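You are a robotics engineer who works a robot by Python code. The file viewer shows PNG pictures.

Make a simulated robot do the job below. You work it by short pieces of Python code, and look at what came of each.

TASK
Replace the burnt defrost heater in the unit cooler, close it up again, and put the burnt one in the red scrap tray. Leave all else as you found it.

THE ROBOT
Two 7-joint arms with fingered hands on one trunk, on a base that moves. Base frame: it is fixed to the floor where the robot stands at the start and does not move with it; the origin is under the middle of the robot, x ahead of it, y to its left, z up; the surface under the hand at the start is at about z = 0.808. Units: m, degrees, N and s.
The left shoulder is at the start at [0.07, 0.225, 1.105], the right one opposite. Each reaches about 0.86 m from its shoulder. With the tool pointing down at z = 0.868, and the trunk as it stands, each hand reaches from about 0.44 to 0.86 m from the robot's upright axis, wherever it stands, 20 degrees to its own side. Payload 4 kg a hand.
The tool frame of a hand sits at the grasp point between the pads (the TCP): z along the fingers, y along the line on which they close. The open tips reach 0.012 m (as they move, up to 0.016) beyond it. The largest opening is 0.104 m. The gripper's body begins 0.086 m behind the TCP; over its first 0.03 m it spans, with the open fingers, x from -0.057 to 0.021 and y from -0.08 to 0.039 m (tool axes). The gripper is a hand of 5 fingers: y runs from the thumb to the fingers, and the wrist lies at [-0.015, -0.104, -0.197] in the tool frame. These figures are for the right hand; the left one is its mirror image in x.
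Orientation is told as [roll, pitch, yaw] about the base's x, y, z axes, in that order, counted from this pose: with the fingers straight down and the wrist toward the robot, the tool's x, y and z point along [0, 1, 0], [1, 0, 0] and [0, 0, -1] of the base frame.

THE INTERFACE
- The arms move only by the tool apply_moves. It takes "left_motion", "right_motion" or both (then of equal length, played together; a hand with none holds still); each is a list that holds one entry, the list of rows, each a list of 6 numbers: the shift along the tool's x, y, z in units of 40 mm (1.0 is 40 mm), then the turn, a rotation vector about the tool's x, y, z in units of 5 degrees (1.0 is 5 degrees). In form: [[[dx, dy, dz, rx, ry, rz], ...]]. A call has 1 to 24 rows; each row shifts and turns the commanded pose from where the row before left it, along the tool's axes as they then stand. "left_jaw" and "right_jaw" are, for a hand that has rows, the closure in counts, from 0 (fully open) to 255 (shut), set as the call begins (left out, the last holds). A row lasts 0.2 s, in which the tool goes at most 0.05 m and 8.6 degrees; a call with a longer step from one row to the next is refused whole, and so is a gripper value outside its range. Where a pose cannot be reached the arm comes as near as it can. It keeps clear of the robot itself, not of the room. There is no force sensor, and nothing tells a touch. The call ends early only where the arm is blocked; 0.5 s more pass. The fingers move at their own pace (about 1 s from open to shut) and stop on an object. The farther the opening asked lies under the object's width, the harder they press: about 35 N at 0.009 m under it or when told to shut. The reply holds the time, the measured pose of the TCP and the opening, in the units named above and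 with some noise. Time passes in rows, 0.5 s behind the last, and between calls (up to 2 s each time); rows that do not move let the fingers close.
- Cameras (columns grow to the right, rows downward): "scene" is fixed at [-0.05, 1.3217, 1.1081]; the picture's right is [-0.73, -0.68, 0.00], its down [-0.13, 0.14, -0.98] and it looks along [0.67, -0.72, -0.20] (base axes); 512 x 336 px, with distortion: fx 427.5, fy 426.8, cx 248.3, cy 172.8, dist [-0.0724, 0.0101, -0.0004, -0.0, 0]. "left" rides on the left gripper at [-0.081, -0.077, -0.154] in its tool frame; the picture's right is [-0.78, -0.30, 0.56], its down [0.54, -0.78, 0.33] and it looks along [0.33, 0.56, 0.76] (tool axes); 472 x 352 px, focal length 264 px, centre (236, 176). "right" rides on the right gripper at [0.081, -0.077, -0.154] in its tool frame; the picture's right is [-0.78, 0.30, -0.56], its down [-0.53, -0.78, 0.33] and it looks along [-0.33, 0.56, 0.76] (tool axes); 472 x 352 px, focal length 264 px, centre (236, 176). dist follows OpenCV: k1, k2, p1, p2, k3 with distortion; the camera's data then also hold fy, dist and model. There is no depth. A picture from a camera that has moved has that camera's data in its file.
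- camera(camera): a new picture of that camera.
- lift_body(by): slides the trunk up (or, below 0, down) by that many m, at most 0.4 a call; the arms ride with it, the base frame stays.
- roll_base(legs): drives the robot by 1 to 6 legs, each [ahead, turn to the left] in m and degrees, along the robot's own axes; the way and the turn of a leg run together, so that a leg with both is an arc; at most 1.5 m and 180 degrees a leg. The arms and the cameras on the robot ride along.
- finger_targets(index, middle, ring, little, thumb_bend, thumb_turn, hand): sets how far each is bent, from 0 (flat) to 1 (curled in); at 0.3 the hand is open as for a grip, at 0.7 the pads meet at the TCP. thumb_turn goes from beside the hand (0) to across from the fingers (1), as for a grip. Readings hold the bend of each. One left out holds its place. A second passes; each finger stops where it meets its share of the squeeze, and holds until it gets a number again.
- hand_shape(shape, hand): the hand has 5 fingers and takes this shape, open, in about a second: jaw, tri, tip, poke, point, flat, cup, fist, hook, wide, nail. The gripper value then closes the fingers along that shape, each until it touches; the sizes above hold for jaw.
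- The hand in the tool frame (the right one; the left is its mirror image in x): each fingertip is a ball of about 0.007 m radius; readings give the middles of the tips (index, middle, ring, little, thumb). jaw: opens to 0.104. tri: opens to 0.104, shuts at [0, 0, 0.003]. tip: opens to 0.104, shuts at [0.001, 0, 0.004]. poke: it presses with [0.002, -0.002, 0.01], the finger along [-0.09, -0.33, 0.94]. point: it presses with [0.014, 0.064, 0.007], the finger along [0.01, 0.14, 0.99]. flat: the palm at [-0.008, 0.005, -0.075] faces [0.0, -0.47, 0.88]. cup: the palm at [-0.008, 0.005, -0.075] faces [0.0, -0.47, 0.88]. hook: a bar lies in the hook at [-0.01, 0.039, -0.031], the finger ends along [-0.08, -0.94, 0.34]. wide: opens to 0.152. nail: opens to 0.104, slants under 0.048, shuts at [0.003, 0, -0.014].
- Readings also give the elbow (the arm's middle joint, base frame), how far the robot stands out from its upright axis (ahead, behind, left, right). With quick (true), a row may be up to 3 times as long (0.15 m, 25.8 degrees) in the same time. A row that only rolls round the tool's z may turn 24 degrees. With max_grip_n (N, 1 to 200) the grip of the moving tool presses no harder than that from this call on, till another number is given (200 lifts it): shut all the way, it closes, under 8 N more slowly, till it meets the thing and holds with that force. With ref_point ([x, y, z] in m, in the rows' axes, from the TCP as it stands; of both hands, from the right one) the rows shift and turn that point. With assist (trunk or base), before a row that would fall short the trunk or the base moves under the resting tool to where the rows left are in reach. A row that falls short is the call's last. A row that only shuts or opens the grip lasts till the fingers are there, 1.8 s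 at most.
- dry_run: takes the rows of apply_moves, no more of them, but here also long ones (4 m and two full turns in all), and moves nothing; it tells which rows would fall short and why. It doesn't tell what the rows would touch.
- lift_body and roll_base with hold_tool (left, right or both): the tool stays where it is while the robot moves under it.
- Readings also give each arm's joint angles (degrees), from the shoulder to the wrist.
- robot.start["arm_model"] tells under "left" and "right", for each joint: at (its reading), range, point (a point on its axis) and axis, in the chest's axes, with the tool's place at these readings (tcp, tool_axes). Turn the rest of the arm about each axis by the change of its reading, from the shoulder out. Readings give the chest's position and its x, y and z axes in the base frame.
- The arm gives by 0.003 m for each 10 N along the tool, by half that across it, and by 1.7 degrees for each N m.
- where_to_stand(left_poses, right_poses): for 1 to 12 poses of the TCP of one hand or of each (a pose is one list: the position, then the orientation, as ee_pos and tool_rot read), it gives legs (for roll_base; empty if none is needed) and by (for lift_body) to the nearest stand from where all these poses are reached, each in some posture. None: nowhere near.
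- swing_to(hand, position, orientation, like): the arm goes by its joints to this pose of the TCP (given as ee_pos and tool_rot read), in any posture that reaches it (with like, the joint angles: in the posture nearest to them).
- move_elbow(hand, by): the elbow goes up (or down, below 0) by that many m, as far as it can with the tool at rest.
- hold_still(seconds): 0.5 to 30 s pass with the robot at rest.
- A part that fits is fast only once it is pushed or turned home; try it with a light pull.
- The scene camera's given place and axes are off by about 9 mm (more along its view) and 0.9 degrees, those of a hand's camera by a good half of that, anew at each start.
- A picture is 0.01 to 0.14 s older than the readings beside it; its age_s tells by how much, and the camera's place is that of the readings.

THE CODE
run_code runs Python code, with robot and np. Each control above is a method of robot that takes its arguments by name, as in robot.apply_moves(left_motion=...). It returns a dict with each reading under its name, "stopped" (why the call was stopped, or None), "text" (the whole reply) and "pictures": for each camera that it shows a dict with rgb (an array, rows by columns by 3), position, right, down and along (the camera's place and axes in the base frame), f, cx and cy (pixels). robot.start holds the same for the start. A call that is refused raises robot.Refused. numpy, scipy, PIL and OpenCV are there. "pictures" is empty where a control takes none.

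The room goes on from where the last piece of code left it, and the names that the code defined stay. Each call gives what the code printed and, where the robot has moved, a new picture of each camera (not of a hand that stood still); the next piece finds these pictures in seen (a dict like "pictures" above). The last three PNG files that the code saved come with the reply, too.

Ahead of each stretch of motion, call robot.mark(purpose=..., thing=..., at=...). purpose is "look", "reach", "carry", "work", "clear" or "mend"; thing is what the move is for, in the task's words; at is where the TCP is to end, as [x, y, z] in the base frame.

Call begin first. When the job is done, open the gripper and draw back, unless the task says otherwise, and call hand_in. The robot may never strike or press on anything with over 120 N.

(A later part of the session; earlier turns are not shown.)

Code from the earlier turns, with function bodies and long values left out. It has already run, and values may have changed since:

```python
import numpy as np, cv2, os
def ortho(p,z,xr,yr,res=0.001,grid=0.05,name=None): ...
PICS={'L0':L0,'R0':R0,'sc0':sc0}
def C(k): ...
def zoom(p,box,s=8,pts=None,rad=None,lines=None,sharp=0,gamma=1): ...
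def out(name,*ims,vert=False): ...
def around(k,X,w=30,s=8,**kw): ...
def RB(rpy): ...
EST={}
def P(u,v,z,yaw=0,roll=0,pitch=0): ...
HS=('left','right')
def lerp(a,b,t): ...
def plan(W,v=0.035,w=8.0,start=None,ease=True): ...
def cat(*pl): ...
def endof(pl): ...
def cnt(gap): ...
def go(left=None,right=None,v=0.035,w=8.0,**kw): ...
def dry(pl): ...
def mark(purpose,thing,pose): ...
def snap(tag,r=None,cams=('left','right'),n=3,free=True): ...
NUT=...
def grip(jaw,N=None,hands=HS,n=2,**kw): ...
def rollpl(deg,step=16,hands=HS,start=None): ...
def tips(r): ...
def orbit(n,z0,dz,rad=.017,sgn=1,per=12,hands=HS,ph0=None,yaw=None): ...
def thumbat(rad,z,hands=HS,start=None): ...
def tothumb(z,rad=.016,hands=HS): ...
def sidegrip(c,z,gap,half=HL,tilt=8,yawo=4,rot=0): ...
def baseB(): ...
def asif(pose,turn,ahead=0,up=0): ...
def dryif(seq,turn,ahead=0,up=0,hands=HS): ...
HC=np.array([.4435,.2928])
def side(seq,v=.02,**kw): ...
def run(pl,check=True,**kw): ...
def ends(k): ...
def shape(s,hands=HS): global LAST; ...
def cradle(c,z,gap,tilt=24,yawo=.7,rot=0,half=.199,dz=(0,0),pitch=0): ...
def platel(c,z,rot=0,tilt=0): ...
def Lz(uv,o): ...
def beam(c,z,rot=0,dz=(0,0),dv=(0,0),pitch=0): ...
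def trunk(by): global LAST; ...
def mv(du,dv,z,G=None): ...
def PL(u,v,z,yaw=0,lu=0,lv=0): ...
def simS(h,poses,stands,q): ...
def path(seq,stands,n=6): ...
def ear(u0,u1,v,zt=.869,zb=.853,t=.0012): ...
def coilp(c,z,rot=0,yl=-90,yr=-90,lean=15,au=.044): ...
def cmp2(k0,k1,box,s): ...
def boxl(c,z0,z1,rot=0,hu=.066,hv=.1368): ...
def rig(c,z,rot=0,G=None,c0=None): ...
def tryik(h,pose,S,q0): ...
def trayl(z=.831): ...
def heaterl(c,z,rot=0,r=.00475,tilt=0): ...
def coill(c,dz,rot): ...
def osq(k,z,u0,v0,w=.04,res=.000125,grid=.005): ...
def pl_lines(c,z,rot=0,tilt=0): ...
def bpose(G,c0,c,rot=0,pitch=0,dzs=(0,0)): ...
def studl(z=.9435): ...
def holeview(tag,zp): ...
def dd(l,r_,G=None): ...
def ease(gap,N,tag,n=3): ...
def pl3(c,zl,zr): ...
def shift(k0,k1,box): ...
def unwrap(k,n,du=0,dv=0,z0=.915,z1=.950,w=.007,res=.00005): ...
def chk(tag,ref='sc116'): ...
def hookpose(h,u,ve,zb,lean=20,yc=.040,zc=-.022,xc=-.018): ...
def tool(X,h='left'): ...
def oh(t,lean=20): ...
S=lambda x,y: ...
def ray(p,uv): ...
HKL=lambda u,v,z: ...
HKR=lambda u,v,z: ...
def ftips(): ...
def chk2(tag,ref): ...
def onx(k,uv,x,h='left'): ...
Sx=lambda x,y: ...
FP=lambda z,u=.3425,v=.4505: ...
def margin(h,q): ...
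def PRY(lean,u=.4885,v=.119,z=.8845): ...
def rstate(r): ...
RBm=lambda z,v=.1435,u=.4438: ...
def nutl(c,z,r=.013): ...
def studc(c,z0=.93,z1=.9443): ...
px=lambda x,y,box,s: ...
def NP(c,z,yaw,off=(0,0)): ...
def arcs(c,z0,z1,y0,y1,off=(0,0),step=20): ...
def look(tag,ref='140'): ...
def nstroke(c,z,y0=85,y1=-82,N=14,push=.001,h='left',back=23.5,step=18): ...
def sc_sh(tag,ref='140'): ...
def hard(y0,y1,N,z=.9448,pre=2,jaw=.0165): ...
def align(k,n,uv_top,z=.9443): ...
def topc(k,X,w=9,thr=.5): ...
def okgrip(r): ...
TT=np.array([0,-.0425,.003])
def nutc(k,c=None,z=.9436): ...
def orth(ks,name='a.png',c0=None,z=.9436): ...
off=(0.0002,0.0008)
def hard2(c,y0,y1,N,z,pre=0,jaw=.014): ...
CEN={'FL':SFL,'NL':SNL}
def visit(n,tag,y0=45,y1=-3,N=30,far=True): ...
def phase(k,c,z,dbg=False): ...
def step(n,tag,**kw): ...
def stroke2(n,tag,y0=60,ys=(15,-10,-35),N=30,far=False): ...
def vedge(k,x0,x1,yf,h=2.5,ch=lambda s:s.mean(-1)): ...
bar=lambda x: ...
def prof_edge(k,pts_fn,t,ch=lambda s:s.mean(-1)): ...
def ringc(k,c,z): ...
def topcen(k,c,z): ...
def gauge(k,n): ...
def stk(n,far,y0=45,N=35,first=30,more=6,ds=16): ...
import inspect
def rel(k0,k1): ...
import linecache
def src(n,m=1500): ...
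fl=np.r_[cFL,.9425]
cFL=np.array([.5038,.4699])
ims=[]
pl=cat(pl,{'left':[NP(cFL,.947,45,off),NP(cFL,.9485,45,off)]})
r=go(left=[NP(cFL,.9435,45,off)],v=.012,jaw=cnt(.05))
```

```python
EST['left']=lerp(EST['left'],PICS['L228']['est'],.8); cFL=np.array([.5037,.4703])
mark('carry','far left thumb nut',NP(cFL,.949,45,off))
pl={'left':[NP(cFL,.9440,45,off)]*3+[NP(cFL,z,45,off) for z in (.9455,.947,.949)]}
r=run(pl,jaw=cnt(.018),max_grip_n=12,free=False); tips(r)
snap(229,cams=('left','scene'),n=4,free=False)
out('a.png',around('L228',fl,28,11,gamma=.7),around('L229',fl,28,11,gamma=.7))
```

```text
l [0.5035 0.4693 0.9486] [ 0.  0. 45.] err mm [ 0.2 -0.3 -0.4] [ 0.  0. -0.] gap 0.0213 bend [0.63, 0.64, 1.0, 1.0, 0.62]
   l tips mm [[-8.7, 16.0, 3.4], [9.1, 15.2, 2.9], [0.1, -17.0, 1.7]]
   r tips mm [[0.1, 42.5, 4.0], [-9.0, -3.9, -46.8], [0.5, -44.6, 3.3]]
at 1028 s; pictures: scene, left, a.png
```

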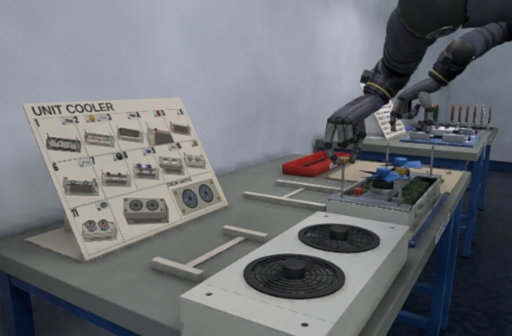

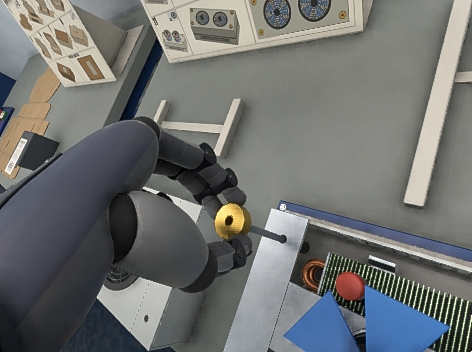

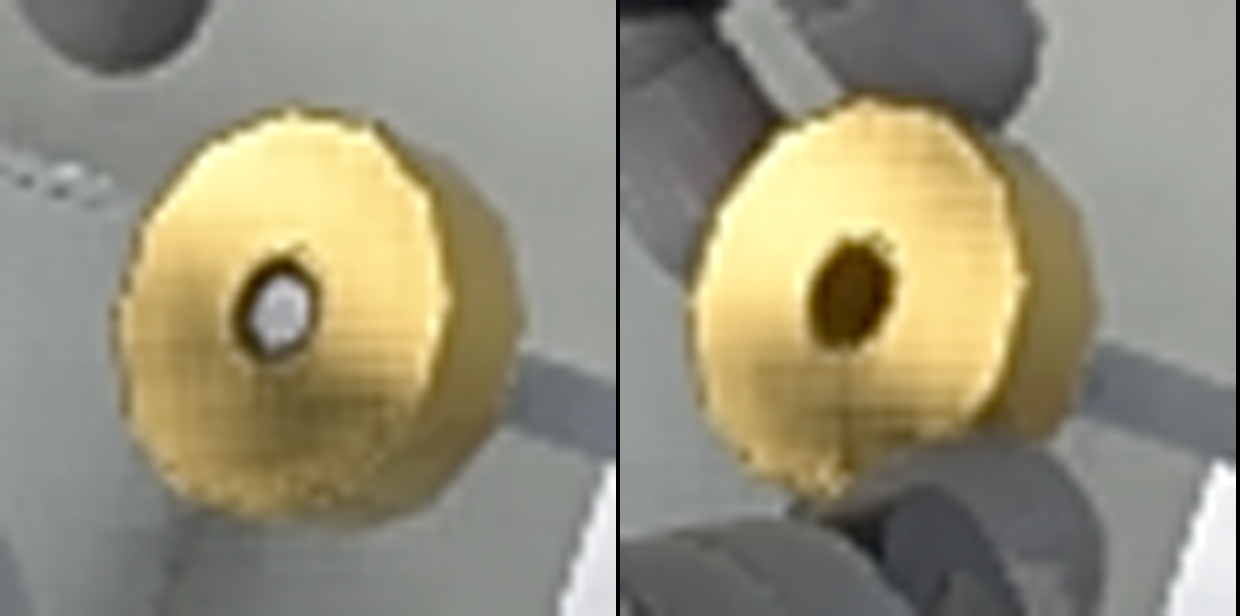

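```python
PK={'FL':np.array([.540,.565]),'NL':np.array([.5390,.6195])}
mark('carry','far left thumb nut',P(*PK['FL'],.8112,-85))
pl=plan({'left':[NP(cFL,.966,45,off),P(.525,.52,.975,-15),P(.543,.565,.92,-85),P(.5405,.565,.83,-85),P(*PK['FL'],.8112,-85)]},[.012,.03,.03,.03,.007],8.4); dry(pl)
r=run(pl,free=False); tips(r)
snap(230,cams=('left',),n=3,free=False)
mark('clear','far left thumb nut',P(*PK['FL'],.85,-85))
r=grip(cnt(.040),hands=('left',),n=1)
snap(231,cams=('left','scene'),n=3)
a=np.r_[PK['FL'],.812]
out('a.png',around('L230',a,36,8,gamma=.7),around('L231',a,36,8,gamma=.7)); print(nutc('L231',PK['FL'],.812))
```

```text
every row is in reach
l [0.5404 0.5666 0.8116] [ -0.3   0.2 -85. ] err mm [0.4 1.6 0.4] [0.2 0.3 0. ] gap 0.0204 bend [0.63, 0.64, 1.0, 1.0, 0.62]
   l tips mm [[-8.4, 15.9, 4.6], [8.2, 15.0, 2.9], [0.1, -17.0, 1.7]]
   r tips mm [[0.1, 42.5, 4.0], [-9.0, -3.9, -46.8], [0.5, -44.6, 3.3]]
l [0.5403 0.5669 0.812 ] [ -0.3   0.1 -85. ] err mm [0.3 1.9 0.8] [0.1 0.3 0. ] gap 0.0405 bend [0.52, 0.56, 0.96, 0.96, 0.55]
[0.5327 0.5653]
at 1035 s; pictures: scene, left, a.png
```

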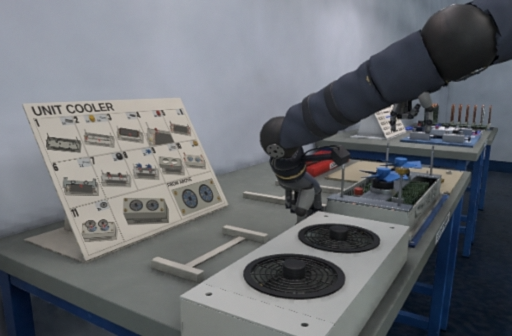

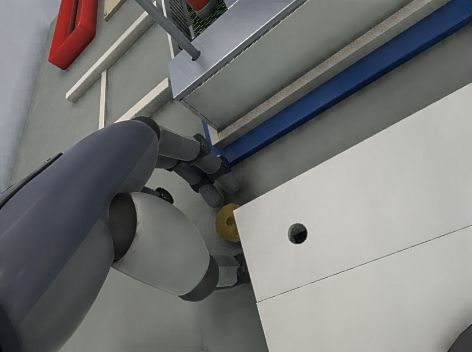

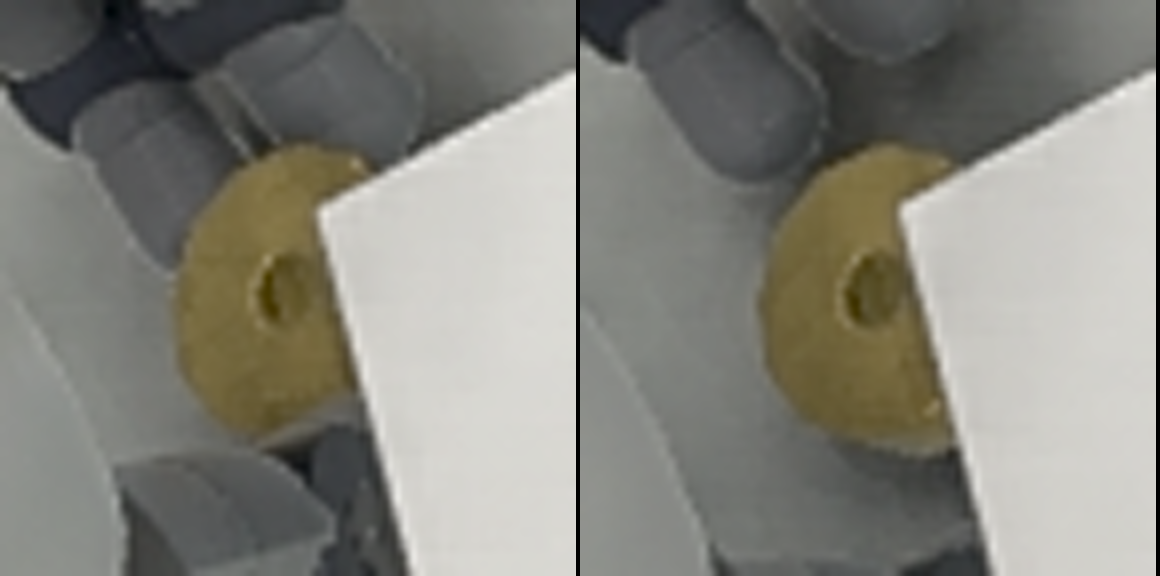

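```python
PK['FL']=np.array([.5405,.5655])
cNL=np.array([.3838,.4700]); NUT['NL']=cNL.copy(); CUR={'left':'NL'}
R45=RB([0,0,-45]); d=(R45@TT)[:2]; d/=np.linalg.norm(d)
tp=lambda rad,z:(np.r_[cNL+rad*d,z]-R45@TT,R45)
mark('reach','near left thumb nut',tp(.026,.938))
r=run(plan({'left':[P(.541,.566,.84,-85),P(.543,.566,.93,-85),P(.50,.54,.985,-70)]},[.015,.03,.03],8.4,),jaw=cnt(.040),quiet=True) if False else None
pl=plan({'left':[P(.541,.566,.84,-85),P(.543,.566,.93,-85),P(.50,.54,.985,-70),tp(.030,.975),tp(.028,.9378)]},[.015,.03,.03,.03,.012],8.4); dry(pl)
n=next(i for i,p in enumerate(pl['left']) if p[0][2]>.95)
r=run({'left':pl['left'][:n]},quiet=True); r=run({'left':pl['left'][n:]},jaw=cnt(.07))
snap(232,cams=('left',),n=4); print(nutc('L232',cNL,.9418),PICS['L232']['est'][0]-EST['left'][0])
out('a.png',around('L232',np.r_[cNL,.9418],36,10,gamma=.7))
```

```text
every row is in reach
l [0.395  0.4593 0.9403] [  0.    0.1 -45. ] err mm [ 0.9 -0.4 -0.5] [ 0.1  0.1 -0. ] gap 0.067 bend [0.43, 0.43, 0.95, 0.96, 0.45]
[0.3852 0.4696] [ 0.0003 -0.0002  0.0002]
at 1039 s; pictures: scene, left, a.png
```

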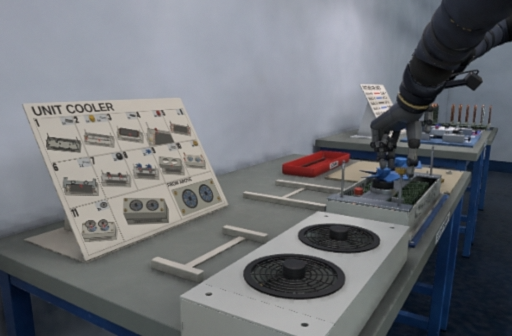

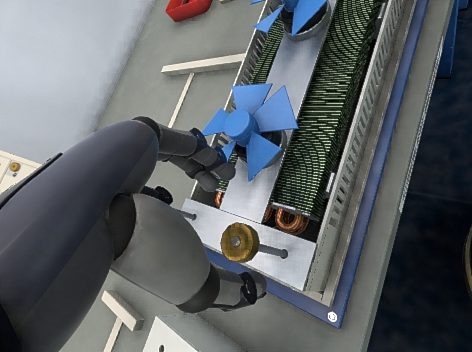

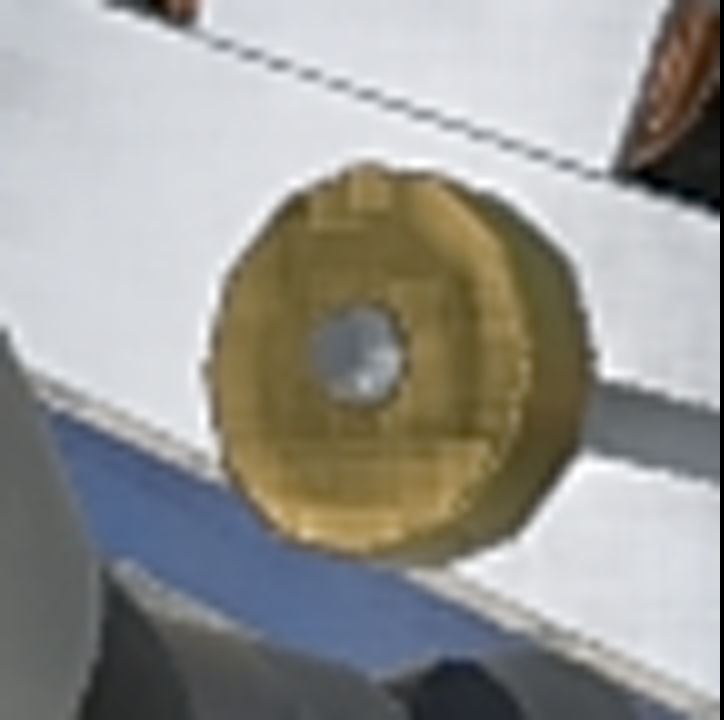

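```python
cNL=np.array([.3844,.4700]); NUT['NL']=cNL.copy()
mark('work','near left thumb nut: spin off with the thumb',NP(cNL,.944,-45,off))
pre=plan({'left':[thumbat(.0125,.9375,('left',))['left']]},v=.012,ease=False)
r=run(cat(pre,orbit(6,.9375,.003,rad=.0118,hands=('left',))),free=False); tips(r)
r=go(left=[NP(cNL,.9440,-45,off)],v=.012,jaw=cnt(.05))
snap(233,cams=('left','scene'),n=4)
nl=np.r_[cNL,.945]
print(nutc('L233',cNL,.945),PICS['L233']['est'][0]-EST['left'][0])
out('a.png',around('L228',fl,24,11,gamma=.7),around('L233',nl,24,11,gamma=.7))
```

```text
l [0.4043 0.4505 0.9401] [ -0.3   0.1 -45. ] err mm [-1.7  2.3 -3.4] [-0.1  0.3  0. ] gap 0.0707 bend [0.43, 0.43, 0.95, 0.96, 0.43]
   l tips mm [[-7.8, 41.7, 4.0], [9.1, 41.3, 3.8], [-3.1, -46.8, 2.1]]
   r tips mm [[0.1, 42.5, 4.0], [-9.0, -3.9, -46.8], [0.5, -44.6, 3.3]]
l [0.3832 0.4717 0.941 ] [ -0.2   0.1 -45. ] err mm [-0.5  1.3 -3. ] [-0.1  0.2  0. ] gap 0.0489 bend [0.53, 0.53, 0.96, 0.97, 0.52]
[0.3846 0.4698] [-0.0007  0.0004 -0.0016]
at 1057 s; pictures: scene, left, a.png
```

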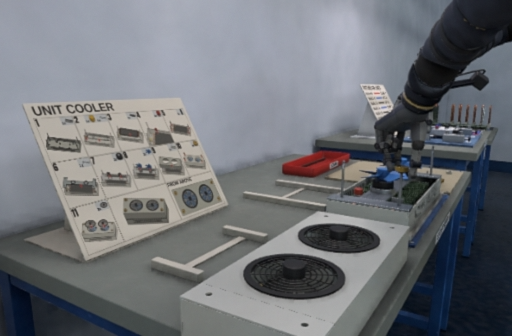

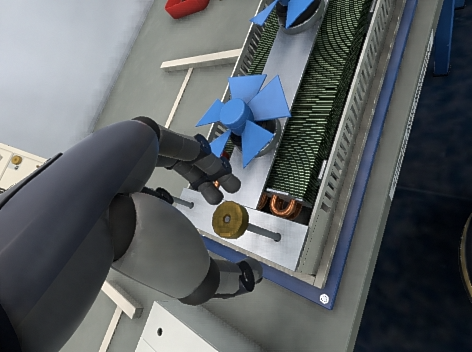

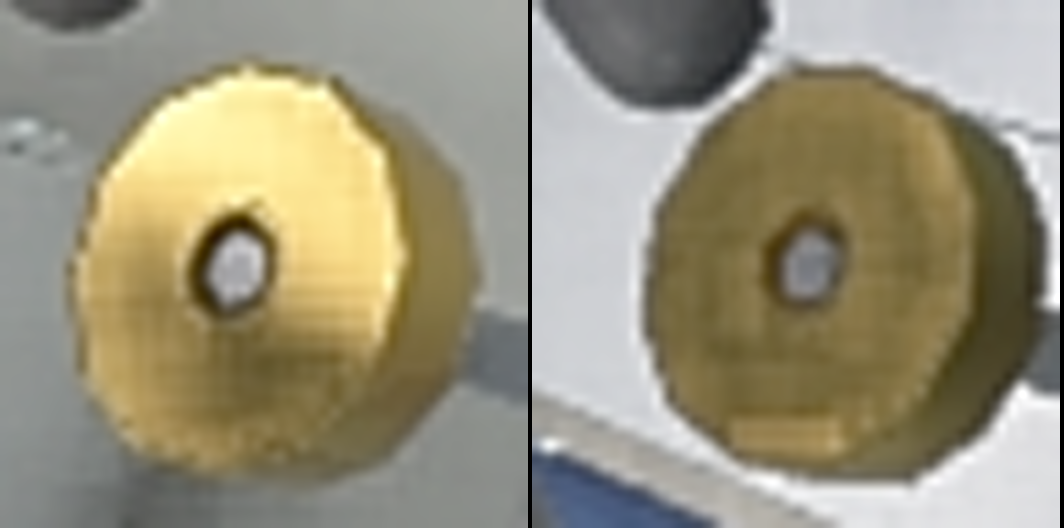

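```python
snap('233f',cams=('left',),n=2,free=False); print(PICS['L233f']['est'][0],nutc('L233f',cNL,.945))
EST['left']=PICS['L233f']['est']; cNL=(nutc('L233f',cNL,.945)+cNL)/2
mark('carry','near left thumb nut',NP(cNL,.949,-45,off))
pl={'left':[NP(cNL,.9443,-45,off)]*3+[NP(cNL,z,-45,off) for z in (.9458,.9473,.9493)]}
r=run(pl,jaw=cnt(.018),max_grip_n=12,free=False); tips(r)
snap(234,cams=('left',),n=4,free=False)
out('a.png',around('L233f',nl,28,11,gamma=.7),around('L234',nl,28,11,gamma=.7))
```

```text
[0.3827 0.4713 0.9411] [0.384  0.4699]
l [0.3845 0.4699 0.9493] [  0.3  -0.1 -45. ] err mm [ 1.  -0.5 -0. ] [ 0.1 -0.3  0. ] gap 0.0198 bend [0.63, 0.64, 1.0, 1.0, 0.62]
   l tips mm [[-9.6, 15.7, 4.1], [8.9, 15.6, 2.4], [-0.2, -17.6, 2.9]]
   r tips mm [[0.1, 42.5, 4.0], [-9.0, -3.9, -46.8], [0.5, -44.6, 3.3]]
at 1059 s; pictures: scene, left, a.png
```

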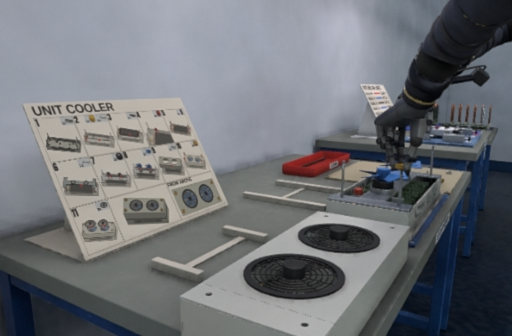

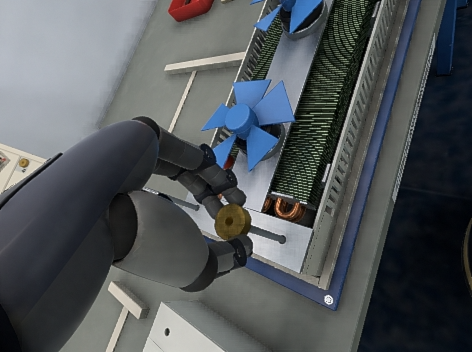

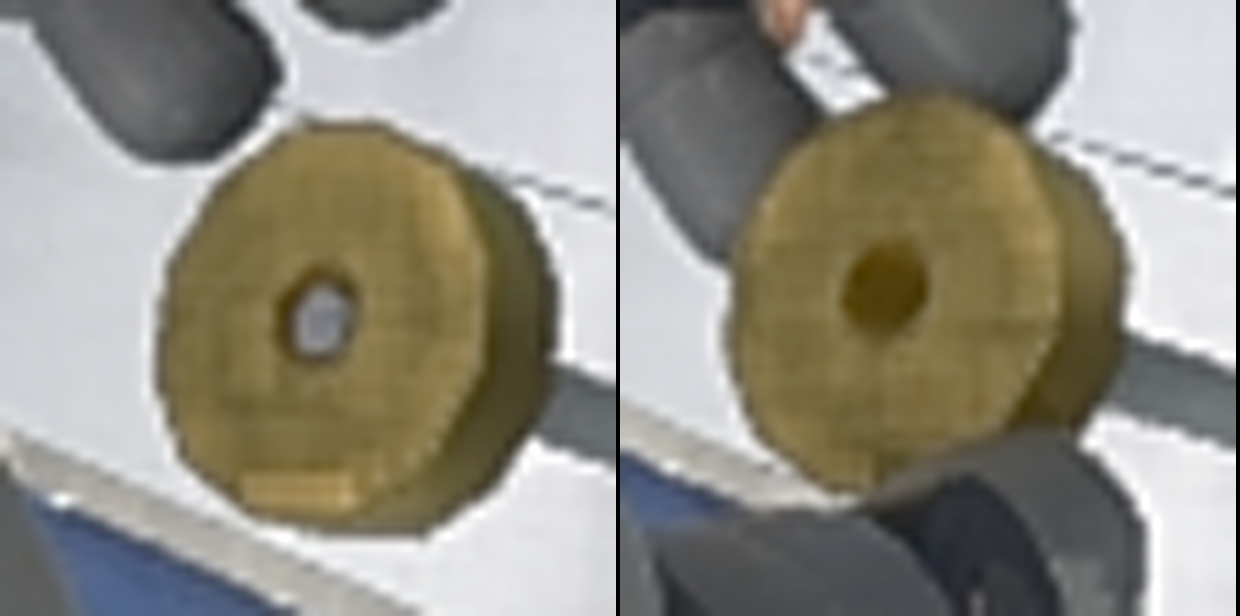

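```python
mark('carry','near left thumb nut',P(*PK['NL'],.8114,-85))
pl=plan({'left':[NP(cNL,.968,-45,off),P(.47,.55,.98,-65),P(.543,.6185,.92,-85),P(.5405,.6195,.83,-85),P(.540,.6195,.8114,-85)]},[.012,.03,.03,.03,.007],8.4); dry(pl)
r=run(pl,free=False); tips(r)
mark('clear','near left thumb nut',P(*PK['NL'],.85,-85))
r=grip(cnt(.040),hands=('left',),n=1)
snap(235,cams=('left','scene'),n=3)
a=np.r_[PK['NL'],.812]
out('a.png',ortho(C('L235'),.812,(.515,.565),(.595,.645),res=.00007,grid=.005),ortho(C('L231'),.812,(.515,.565),(.54,.59),res=.00007,grid=.005))
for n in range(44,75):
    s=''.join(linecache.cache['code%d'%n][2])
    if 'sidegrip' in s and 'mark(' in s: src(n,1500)
```

```text
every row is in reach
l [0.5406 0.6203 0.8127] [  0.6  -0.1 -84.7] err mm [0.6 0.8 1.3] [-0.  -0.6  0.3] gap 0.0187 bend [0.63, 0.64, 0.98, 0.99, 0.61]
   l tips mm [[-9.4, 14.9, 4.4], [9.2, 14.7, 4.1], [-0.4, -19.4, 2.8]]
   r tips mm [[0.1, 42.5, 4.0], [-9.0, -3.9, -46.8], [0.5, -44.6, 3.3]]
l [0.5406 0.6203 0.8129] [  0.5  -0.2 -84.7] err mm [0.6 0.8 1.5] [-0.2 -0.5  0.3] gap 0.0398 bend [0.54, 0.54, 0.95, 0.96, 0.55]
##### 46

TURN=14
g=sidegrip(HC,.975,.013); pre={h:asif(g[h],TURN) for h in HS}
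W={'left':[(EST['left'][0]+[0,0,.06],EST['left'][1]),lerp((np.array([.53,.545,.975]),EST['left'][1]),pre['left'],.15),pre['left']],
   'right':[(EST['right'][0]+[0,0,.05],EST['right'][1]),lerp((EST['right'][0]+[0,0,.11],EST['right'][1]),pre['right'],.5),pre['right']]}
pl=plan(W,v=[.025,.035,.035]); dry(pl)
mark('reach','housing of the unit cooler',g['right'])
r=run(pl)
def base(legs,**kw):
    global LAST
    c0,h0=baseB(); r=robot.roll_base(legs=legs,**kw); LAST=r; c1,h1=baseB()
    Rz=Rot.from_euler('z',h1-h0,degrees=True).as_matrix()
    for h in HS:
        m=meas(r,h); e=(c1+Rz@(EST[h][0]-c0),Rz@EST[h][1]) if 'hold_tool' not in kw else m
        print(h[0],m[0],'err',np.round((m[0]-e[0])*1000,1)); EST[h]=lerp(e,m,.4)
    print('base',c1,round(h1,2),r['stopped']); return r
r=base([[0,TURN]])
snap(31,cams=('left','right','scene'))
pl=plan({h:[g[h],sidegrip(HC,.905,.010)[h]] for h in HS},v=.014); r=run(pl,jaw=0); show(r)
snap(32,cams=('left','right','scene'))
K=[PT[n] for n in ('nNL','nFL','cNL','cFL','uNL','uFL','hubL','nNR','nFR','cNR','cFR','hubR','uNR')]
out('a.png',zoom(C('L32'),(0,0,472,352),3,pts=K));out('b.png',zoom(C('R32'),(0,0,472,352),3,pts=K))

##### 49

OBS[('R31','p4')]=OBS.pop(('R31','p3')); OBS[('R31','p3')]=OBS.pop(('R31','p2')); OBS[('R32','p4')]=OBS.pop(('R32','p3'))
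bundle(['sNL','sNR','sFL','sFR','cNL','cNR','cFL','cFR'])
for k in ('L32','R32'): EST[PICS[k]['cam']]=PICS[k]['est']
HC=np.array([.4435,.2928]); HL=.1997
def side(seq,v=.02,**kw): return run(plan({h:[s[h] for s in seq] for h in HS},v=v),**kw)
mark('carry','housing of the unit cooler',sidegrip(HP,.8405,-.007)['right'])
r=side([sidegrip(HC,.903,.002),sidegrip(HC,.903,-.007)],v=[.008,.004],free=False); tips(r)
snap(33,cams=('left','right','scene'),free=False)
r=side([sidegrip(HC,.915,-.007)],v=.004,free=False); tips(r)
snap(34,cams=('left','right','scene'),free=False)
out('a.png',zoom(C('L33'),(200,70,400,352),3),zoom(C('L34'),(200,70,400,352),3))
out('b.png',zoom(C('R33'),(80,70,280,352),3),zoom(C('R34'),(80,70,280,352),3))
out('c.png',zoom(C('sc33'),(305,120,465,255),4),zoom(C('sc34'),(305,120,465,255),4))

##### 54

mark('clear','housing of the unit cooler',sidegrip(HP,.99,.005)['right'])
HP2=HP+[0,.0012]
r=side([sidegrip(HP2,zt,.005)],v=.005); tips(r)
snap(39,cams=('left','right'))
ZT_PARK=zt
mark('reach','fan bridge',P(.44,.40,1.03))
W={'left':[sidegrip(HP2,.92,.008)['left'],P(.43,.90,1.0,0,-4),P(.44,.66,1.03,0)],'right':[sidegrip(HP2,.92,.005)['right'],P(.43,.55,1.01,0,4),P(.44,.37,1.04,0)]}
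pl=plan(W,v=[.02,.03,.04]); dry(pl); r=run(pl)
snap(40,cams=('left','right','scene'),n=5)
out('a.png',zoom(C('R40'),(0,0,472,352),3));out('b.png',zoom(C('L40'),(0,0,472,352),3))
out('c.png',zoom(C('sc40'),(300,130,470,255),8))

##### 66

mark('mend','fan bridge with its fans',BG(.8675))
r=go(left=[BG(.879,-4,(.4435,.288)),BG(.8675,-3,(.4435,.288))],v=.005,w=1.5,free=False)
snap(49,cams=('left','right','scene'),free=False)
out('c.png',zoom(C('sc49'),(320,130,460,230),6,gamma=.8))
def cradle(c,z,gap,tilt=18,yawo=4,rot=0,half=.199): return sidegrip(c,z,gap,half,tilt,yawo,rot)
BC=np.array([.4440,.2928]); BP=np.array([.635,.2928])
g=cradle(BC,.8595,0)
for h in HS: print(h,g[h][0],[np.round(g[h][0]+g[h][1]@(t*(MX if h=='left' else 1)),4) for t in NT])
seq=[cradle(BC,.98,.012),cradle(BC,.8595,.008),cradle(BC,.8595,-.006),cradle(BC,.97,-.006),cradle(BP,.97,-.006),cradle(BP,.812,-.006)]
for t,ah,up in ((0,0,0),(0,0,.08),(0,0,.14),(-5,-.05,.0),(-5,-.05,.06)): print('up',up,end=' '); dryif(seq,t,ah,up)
at 1064 s; pictures: scene, left, a.png
```

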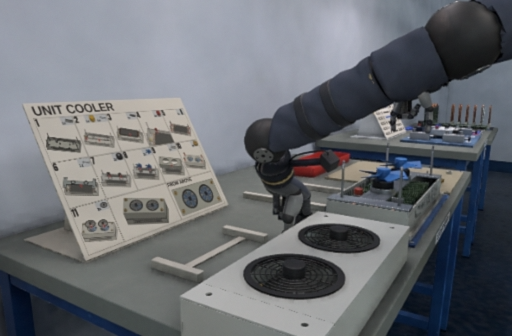

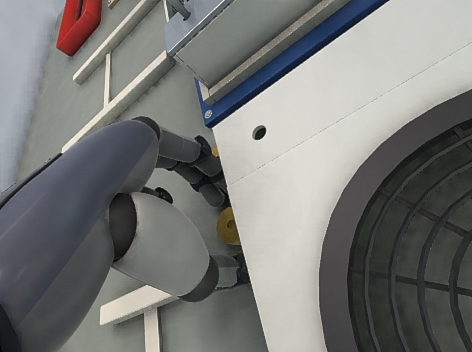

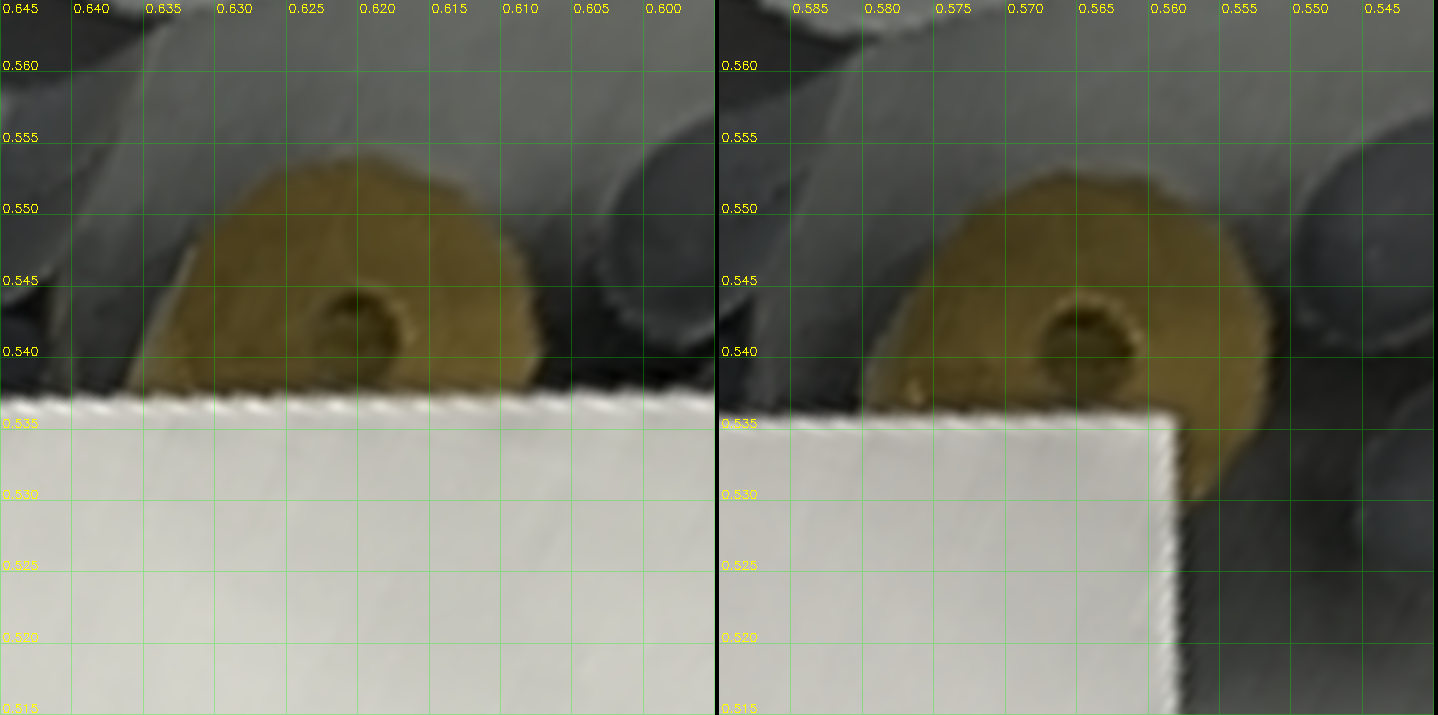

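```python
PK={'FL':np.array([.5403,.5642]),'NL':np.array([.541,.6205])}
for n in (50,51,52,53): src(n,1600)
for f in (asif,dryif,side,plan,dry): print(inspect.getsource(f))
print(baseB())
```

```text
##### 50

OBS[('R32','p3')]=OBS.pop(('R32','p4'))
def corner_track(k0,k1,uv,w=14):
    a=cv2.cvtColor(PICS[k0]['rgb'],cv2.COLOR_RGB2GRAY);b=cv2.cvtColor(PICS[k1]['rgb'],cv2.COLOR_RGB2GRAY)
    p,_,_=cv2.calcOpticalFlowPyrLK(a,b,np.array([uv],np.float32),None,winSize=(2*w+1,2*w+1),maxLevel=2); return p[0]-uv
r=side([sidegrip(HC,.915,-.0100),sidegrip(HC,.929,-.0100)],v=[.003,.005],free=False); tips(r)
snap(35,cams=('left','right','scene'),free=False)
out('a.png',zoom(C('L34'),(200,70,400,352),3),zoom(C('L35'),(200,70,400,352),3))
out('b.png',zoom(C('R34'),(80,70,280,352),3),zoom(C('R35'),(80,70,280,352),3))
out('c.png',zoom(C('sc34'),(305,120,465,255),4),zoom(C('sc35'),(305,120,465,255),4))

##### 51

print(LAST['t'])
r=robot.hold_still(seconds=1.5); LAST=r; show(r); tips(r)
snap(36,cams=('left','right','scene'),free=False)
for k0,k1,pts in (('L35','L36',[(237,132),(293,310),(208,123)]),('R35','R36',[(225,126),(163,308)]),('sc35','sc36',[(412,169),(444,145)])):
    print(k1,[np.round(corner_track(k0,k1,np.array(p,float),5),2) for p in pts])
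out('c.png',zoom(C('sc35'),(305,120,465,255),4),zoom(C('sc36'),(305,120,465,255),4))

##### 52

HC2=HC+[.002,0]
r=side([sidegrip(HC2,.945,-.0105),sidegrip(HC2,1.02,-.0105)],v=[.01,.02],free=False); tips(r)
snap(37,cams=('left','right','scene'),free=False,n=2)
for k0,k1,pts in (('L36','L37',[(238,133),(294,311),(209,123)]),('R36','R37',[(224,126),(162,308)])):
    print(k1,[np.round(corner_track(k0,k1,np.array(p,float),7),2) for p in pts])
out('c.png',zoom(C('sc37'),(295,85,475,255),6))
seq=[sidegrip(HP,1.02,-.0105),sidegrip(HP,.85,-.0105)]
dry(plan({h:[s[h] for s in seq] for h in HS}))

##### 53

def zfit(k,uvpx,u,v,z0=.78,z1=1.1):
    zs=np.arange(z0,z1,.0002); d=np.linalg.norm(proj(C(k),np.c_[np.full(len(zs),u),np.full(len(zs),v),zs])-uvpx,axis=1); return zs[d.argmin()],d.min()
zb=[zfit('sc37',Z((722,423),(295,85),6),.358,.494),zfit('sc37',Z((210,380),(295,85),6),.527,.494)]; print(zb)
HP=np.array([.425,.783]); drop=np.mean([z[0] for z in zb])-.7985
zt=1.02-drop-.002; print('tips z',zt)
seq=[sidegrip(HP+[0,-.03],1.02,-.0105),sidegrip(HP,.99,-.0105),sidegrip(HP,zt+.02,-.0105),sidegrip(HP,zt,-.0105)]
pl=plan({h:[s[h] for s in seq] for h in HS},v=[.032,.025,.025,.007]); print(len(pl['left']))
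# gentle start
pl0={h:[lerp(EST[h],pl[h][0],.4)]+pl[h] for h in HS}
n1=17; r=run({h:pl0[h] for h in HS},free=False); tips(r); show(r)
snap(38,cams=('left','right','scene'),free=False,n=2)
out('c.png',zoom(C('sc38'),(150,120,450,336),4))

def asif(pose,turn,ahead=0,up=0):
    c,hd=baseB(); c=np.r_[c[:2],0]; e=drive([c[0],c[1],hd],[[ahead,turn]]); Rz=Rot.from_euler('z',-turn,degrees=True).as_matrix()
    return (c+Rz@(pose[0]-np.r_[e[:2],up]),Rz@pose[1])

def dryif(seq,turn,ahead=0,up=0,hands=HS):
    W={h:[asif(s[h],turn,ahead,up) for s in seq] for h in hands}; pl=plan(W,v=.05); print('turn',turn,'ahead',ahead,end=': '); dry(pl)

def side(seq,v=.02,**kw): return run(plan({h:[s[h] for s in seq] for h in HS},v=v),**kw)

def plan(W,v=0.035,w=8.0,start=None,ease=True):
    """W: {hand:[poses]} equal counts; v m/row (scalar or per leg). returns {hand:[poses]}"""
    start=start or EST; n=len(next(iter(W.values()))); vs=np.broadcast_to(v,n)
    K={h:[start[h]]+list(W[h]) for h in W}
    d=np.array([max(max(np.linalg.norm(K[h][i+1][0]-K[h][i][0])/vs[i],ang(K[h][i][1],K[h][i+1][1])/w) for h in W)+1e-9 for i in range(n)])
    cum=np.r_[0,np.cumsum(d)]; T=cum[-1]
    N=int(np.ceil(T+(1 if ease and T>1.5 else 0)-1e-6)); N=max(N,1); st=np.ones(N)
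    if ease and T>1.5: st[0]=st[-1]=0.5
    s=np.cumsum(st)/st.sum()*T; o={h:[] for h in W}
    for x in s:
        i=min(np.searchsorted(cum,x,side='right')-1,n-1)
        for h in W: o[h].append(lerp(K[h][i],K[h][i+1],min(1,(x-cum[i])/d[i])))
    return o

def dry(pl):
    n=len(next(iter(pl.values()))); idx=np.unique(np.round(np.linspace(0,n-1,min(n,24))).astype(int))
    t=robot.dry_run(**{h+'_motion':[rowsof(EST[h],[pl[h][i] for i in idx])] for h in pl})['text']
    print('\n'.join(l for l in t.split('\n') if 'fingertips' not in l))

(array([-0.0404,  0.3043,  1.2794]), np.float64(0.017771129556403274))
at 1064 s; pictures: none, as the robot has not moved
```

```python
for k in ('L33','R33','L35','R35','L36','R36','L37','R37','L38','R38'):
    if k in PICS: print(k,np.round(PICS[k]['est'][0],4))
out('a.png',np.hstack([zoom(C(k),(0,0,472,352),2,gamma=.9) for k in ('L34','R34')]),np.hstack([zoom(C(k),(0,0,472,352),2,gamma=.9) for k in ('L36','R36')]),vert=True)
out('b.png',*[zoom(C(k),(160,40,512,336),2,gamma=.8) for k in ('sc36','sc38')])
```

```text
L33 [0.4445 0.4993 0.9064]
R33 [0.4432 0.0857 0.9045]
L35 [0.4447 0.4991 0.9282]
R35 [0.4434 0.0873 0.9272]
L36 [0.445  0.5001 0.9294]
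R36 [0.4434 0.0869 0.9274]
L37 [0.4471 0.501  1.0198]
R37 [0.4462 0.0884 1.0199]
L38 [0.4235 0.9909 0.8478]
R38 [0.4256 0.5777 0.8464]
at 1064 s; pictures: a.png, b.png
```

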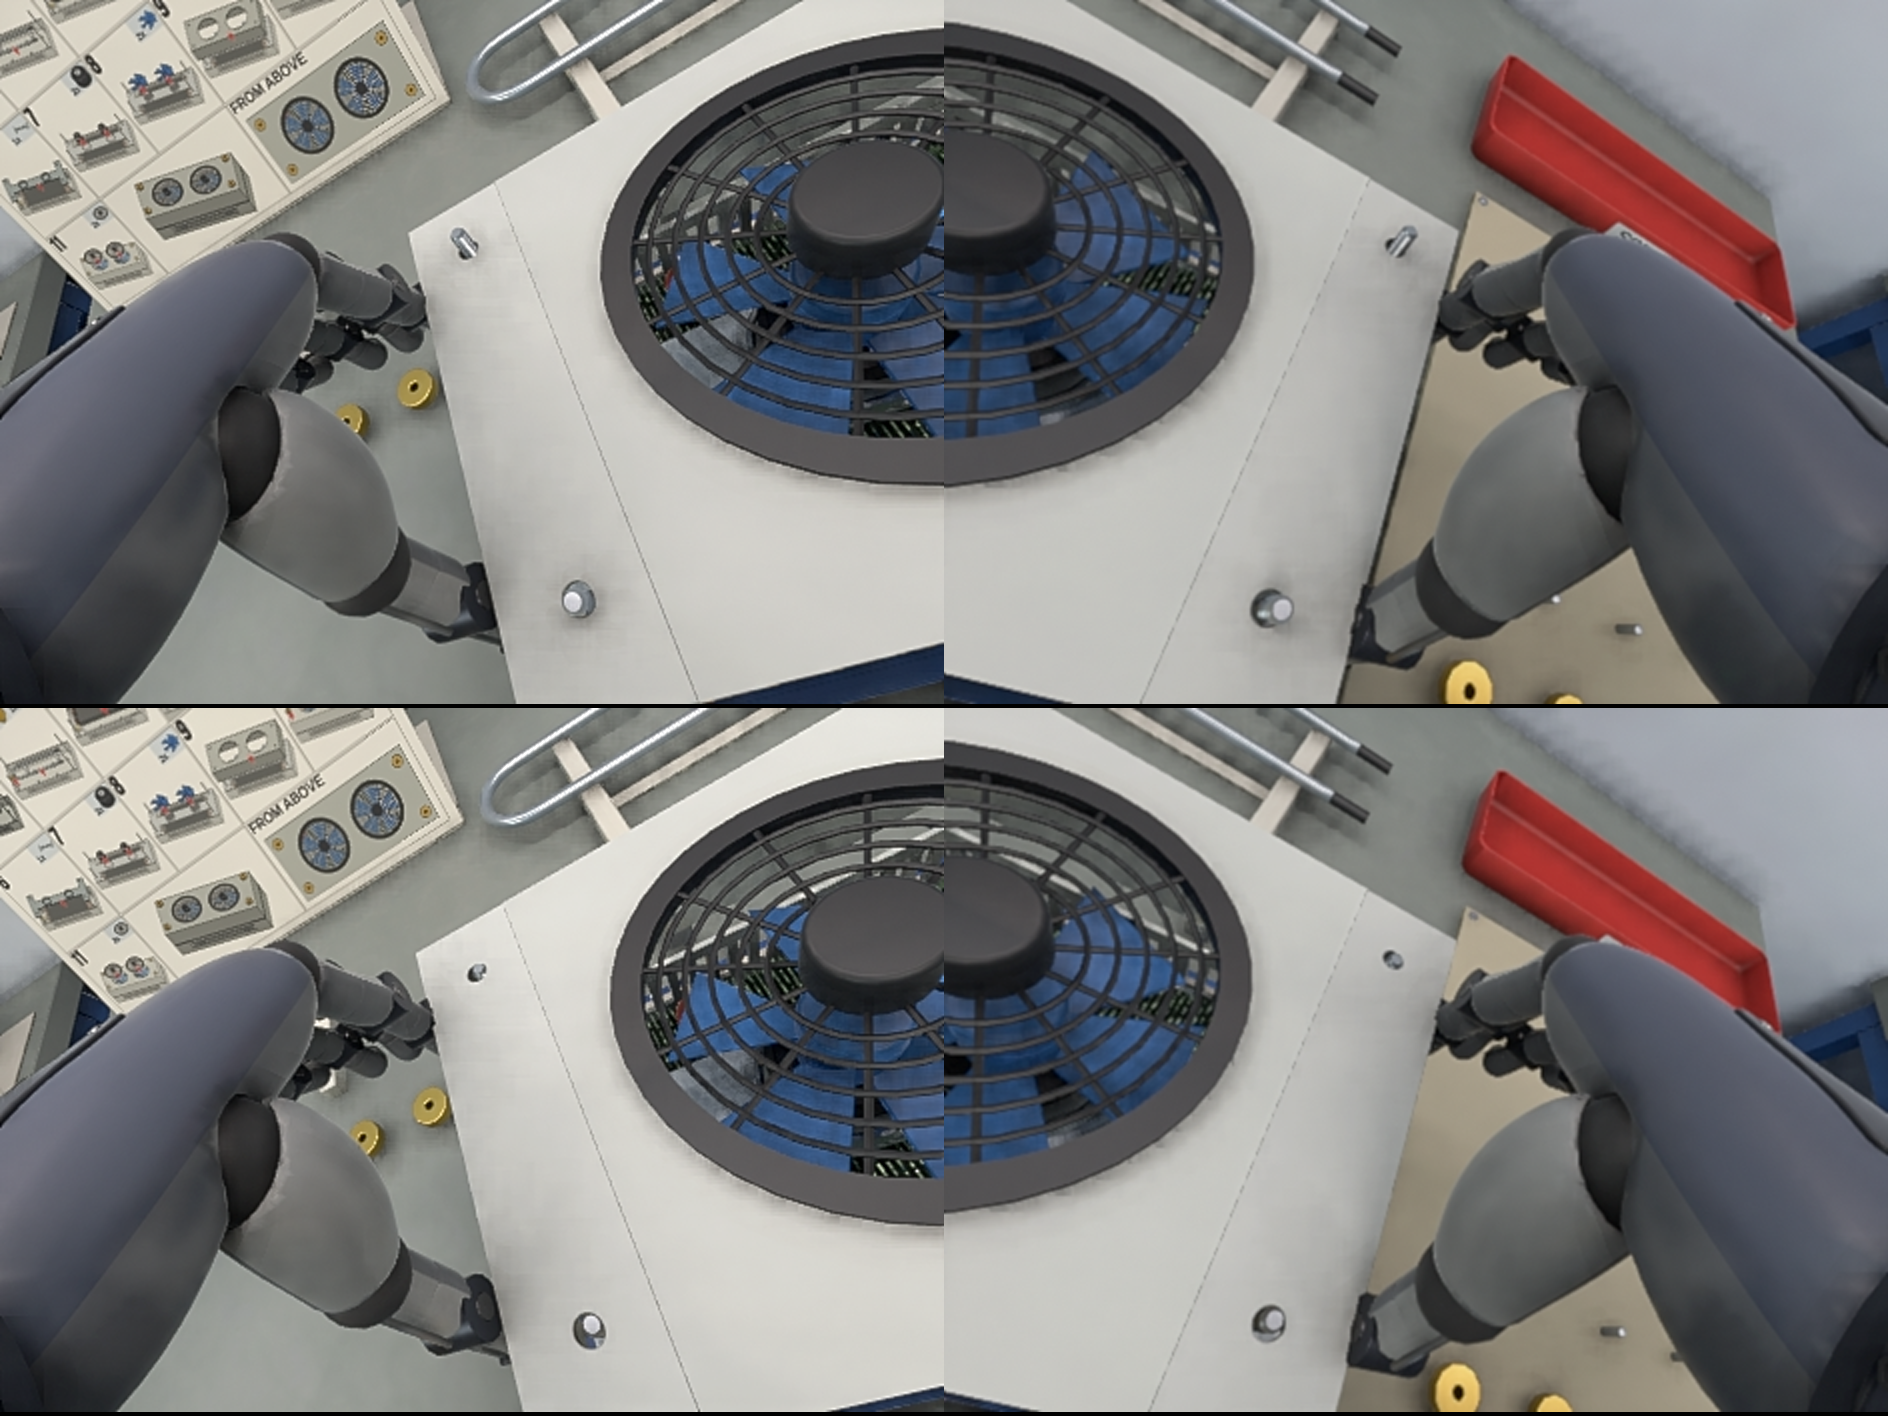

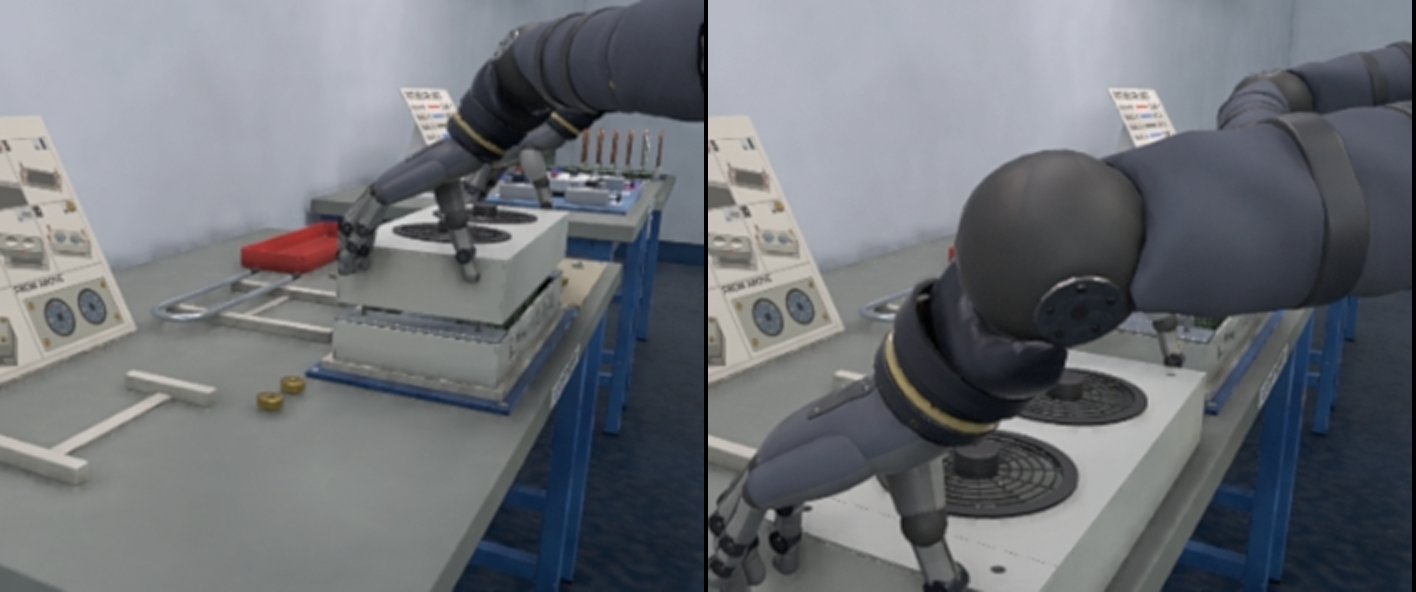

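```python
HPk=np.array([.4215,.784])
seq=[sidegrip(HPk,.93,.012),sidegrip(HPk,.832,.010),sidegrip(HPk,.832,-.0105),sidegrip(HPk,1.01,-.0105),sidegrip(HC,1.01,-.0105),sidegrip(HC,.895,-.0105),sidegrip(HC,.99,.012)]
def dry2(seq,turn,ahead,up):
    W={h:[asif(s[h],turn,ahead,up) for s in seq] for h in HS}
    for h in HS: W[h]=[(EST[h][0]+[0,0,.1 if h=='left' else .01],EST[h][1])]+W[h]
    pl=plan(W,v=.05); print(turn,ahead,up,end=': '); dry(pl)
for t,ah,up in ((14,0,0),(14,0,-.06),(14,0,-.12),(18,0,-.06),(10,0,-.12)): dry2(seq,t,ah,up)
out('c.png',*[unwrap(k,n,z0=.855,z1=.95,res=.00012) for k,n in (('R224','NR'),('R55','NR'),('R224','FR'),('R55','FR'))])
print(PICS['R55']['est'][0],PICS['R224']['est'][0])
```

```text
14 0 0: left hand would fall short: row 10 (row 10: the arm is stretched; short by 0.027 m and 0.0 degrees; another posture of the arm reaches the last pose; with assist the robot looks for a place from which the rows are in reach)
14 0 -0.06: every row is in reach
14 0 -0.12: every row is in reach
18 0 -0.06: every row is in reach
10 0 -0.12: every row is in reach
[0.4434 0.1446 0.9669] [0.4443 0.135  0.99  ]
at 1064 s; pictures: scene, c.png
```

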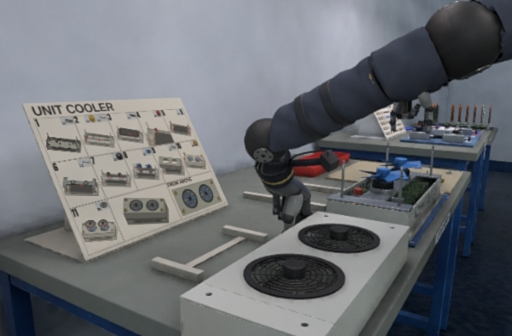

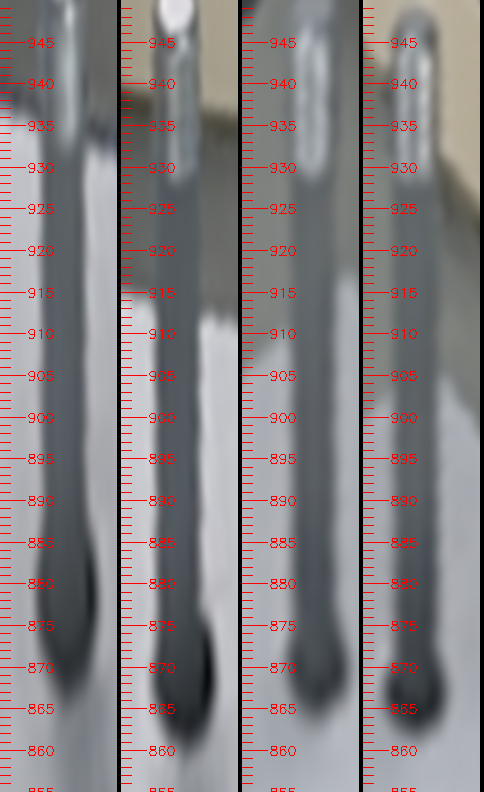

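```python
out('a.png',zoom(C('L231'),(150,0,330,130),9,gamma=.8))
out('b.png',zoom(C('L235'),(150,0,290,100),10,gamma=.8))
out('c.png',zoom(C('sc235'),(322,140,452,220),11,gamma=.7))
```

```text
at 1064 s; pictures: a.png, b.png, c.png
```

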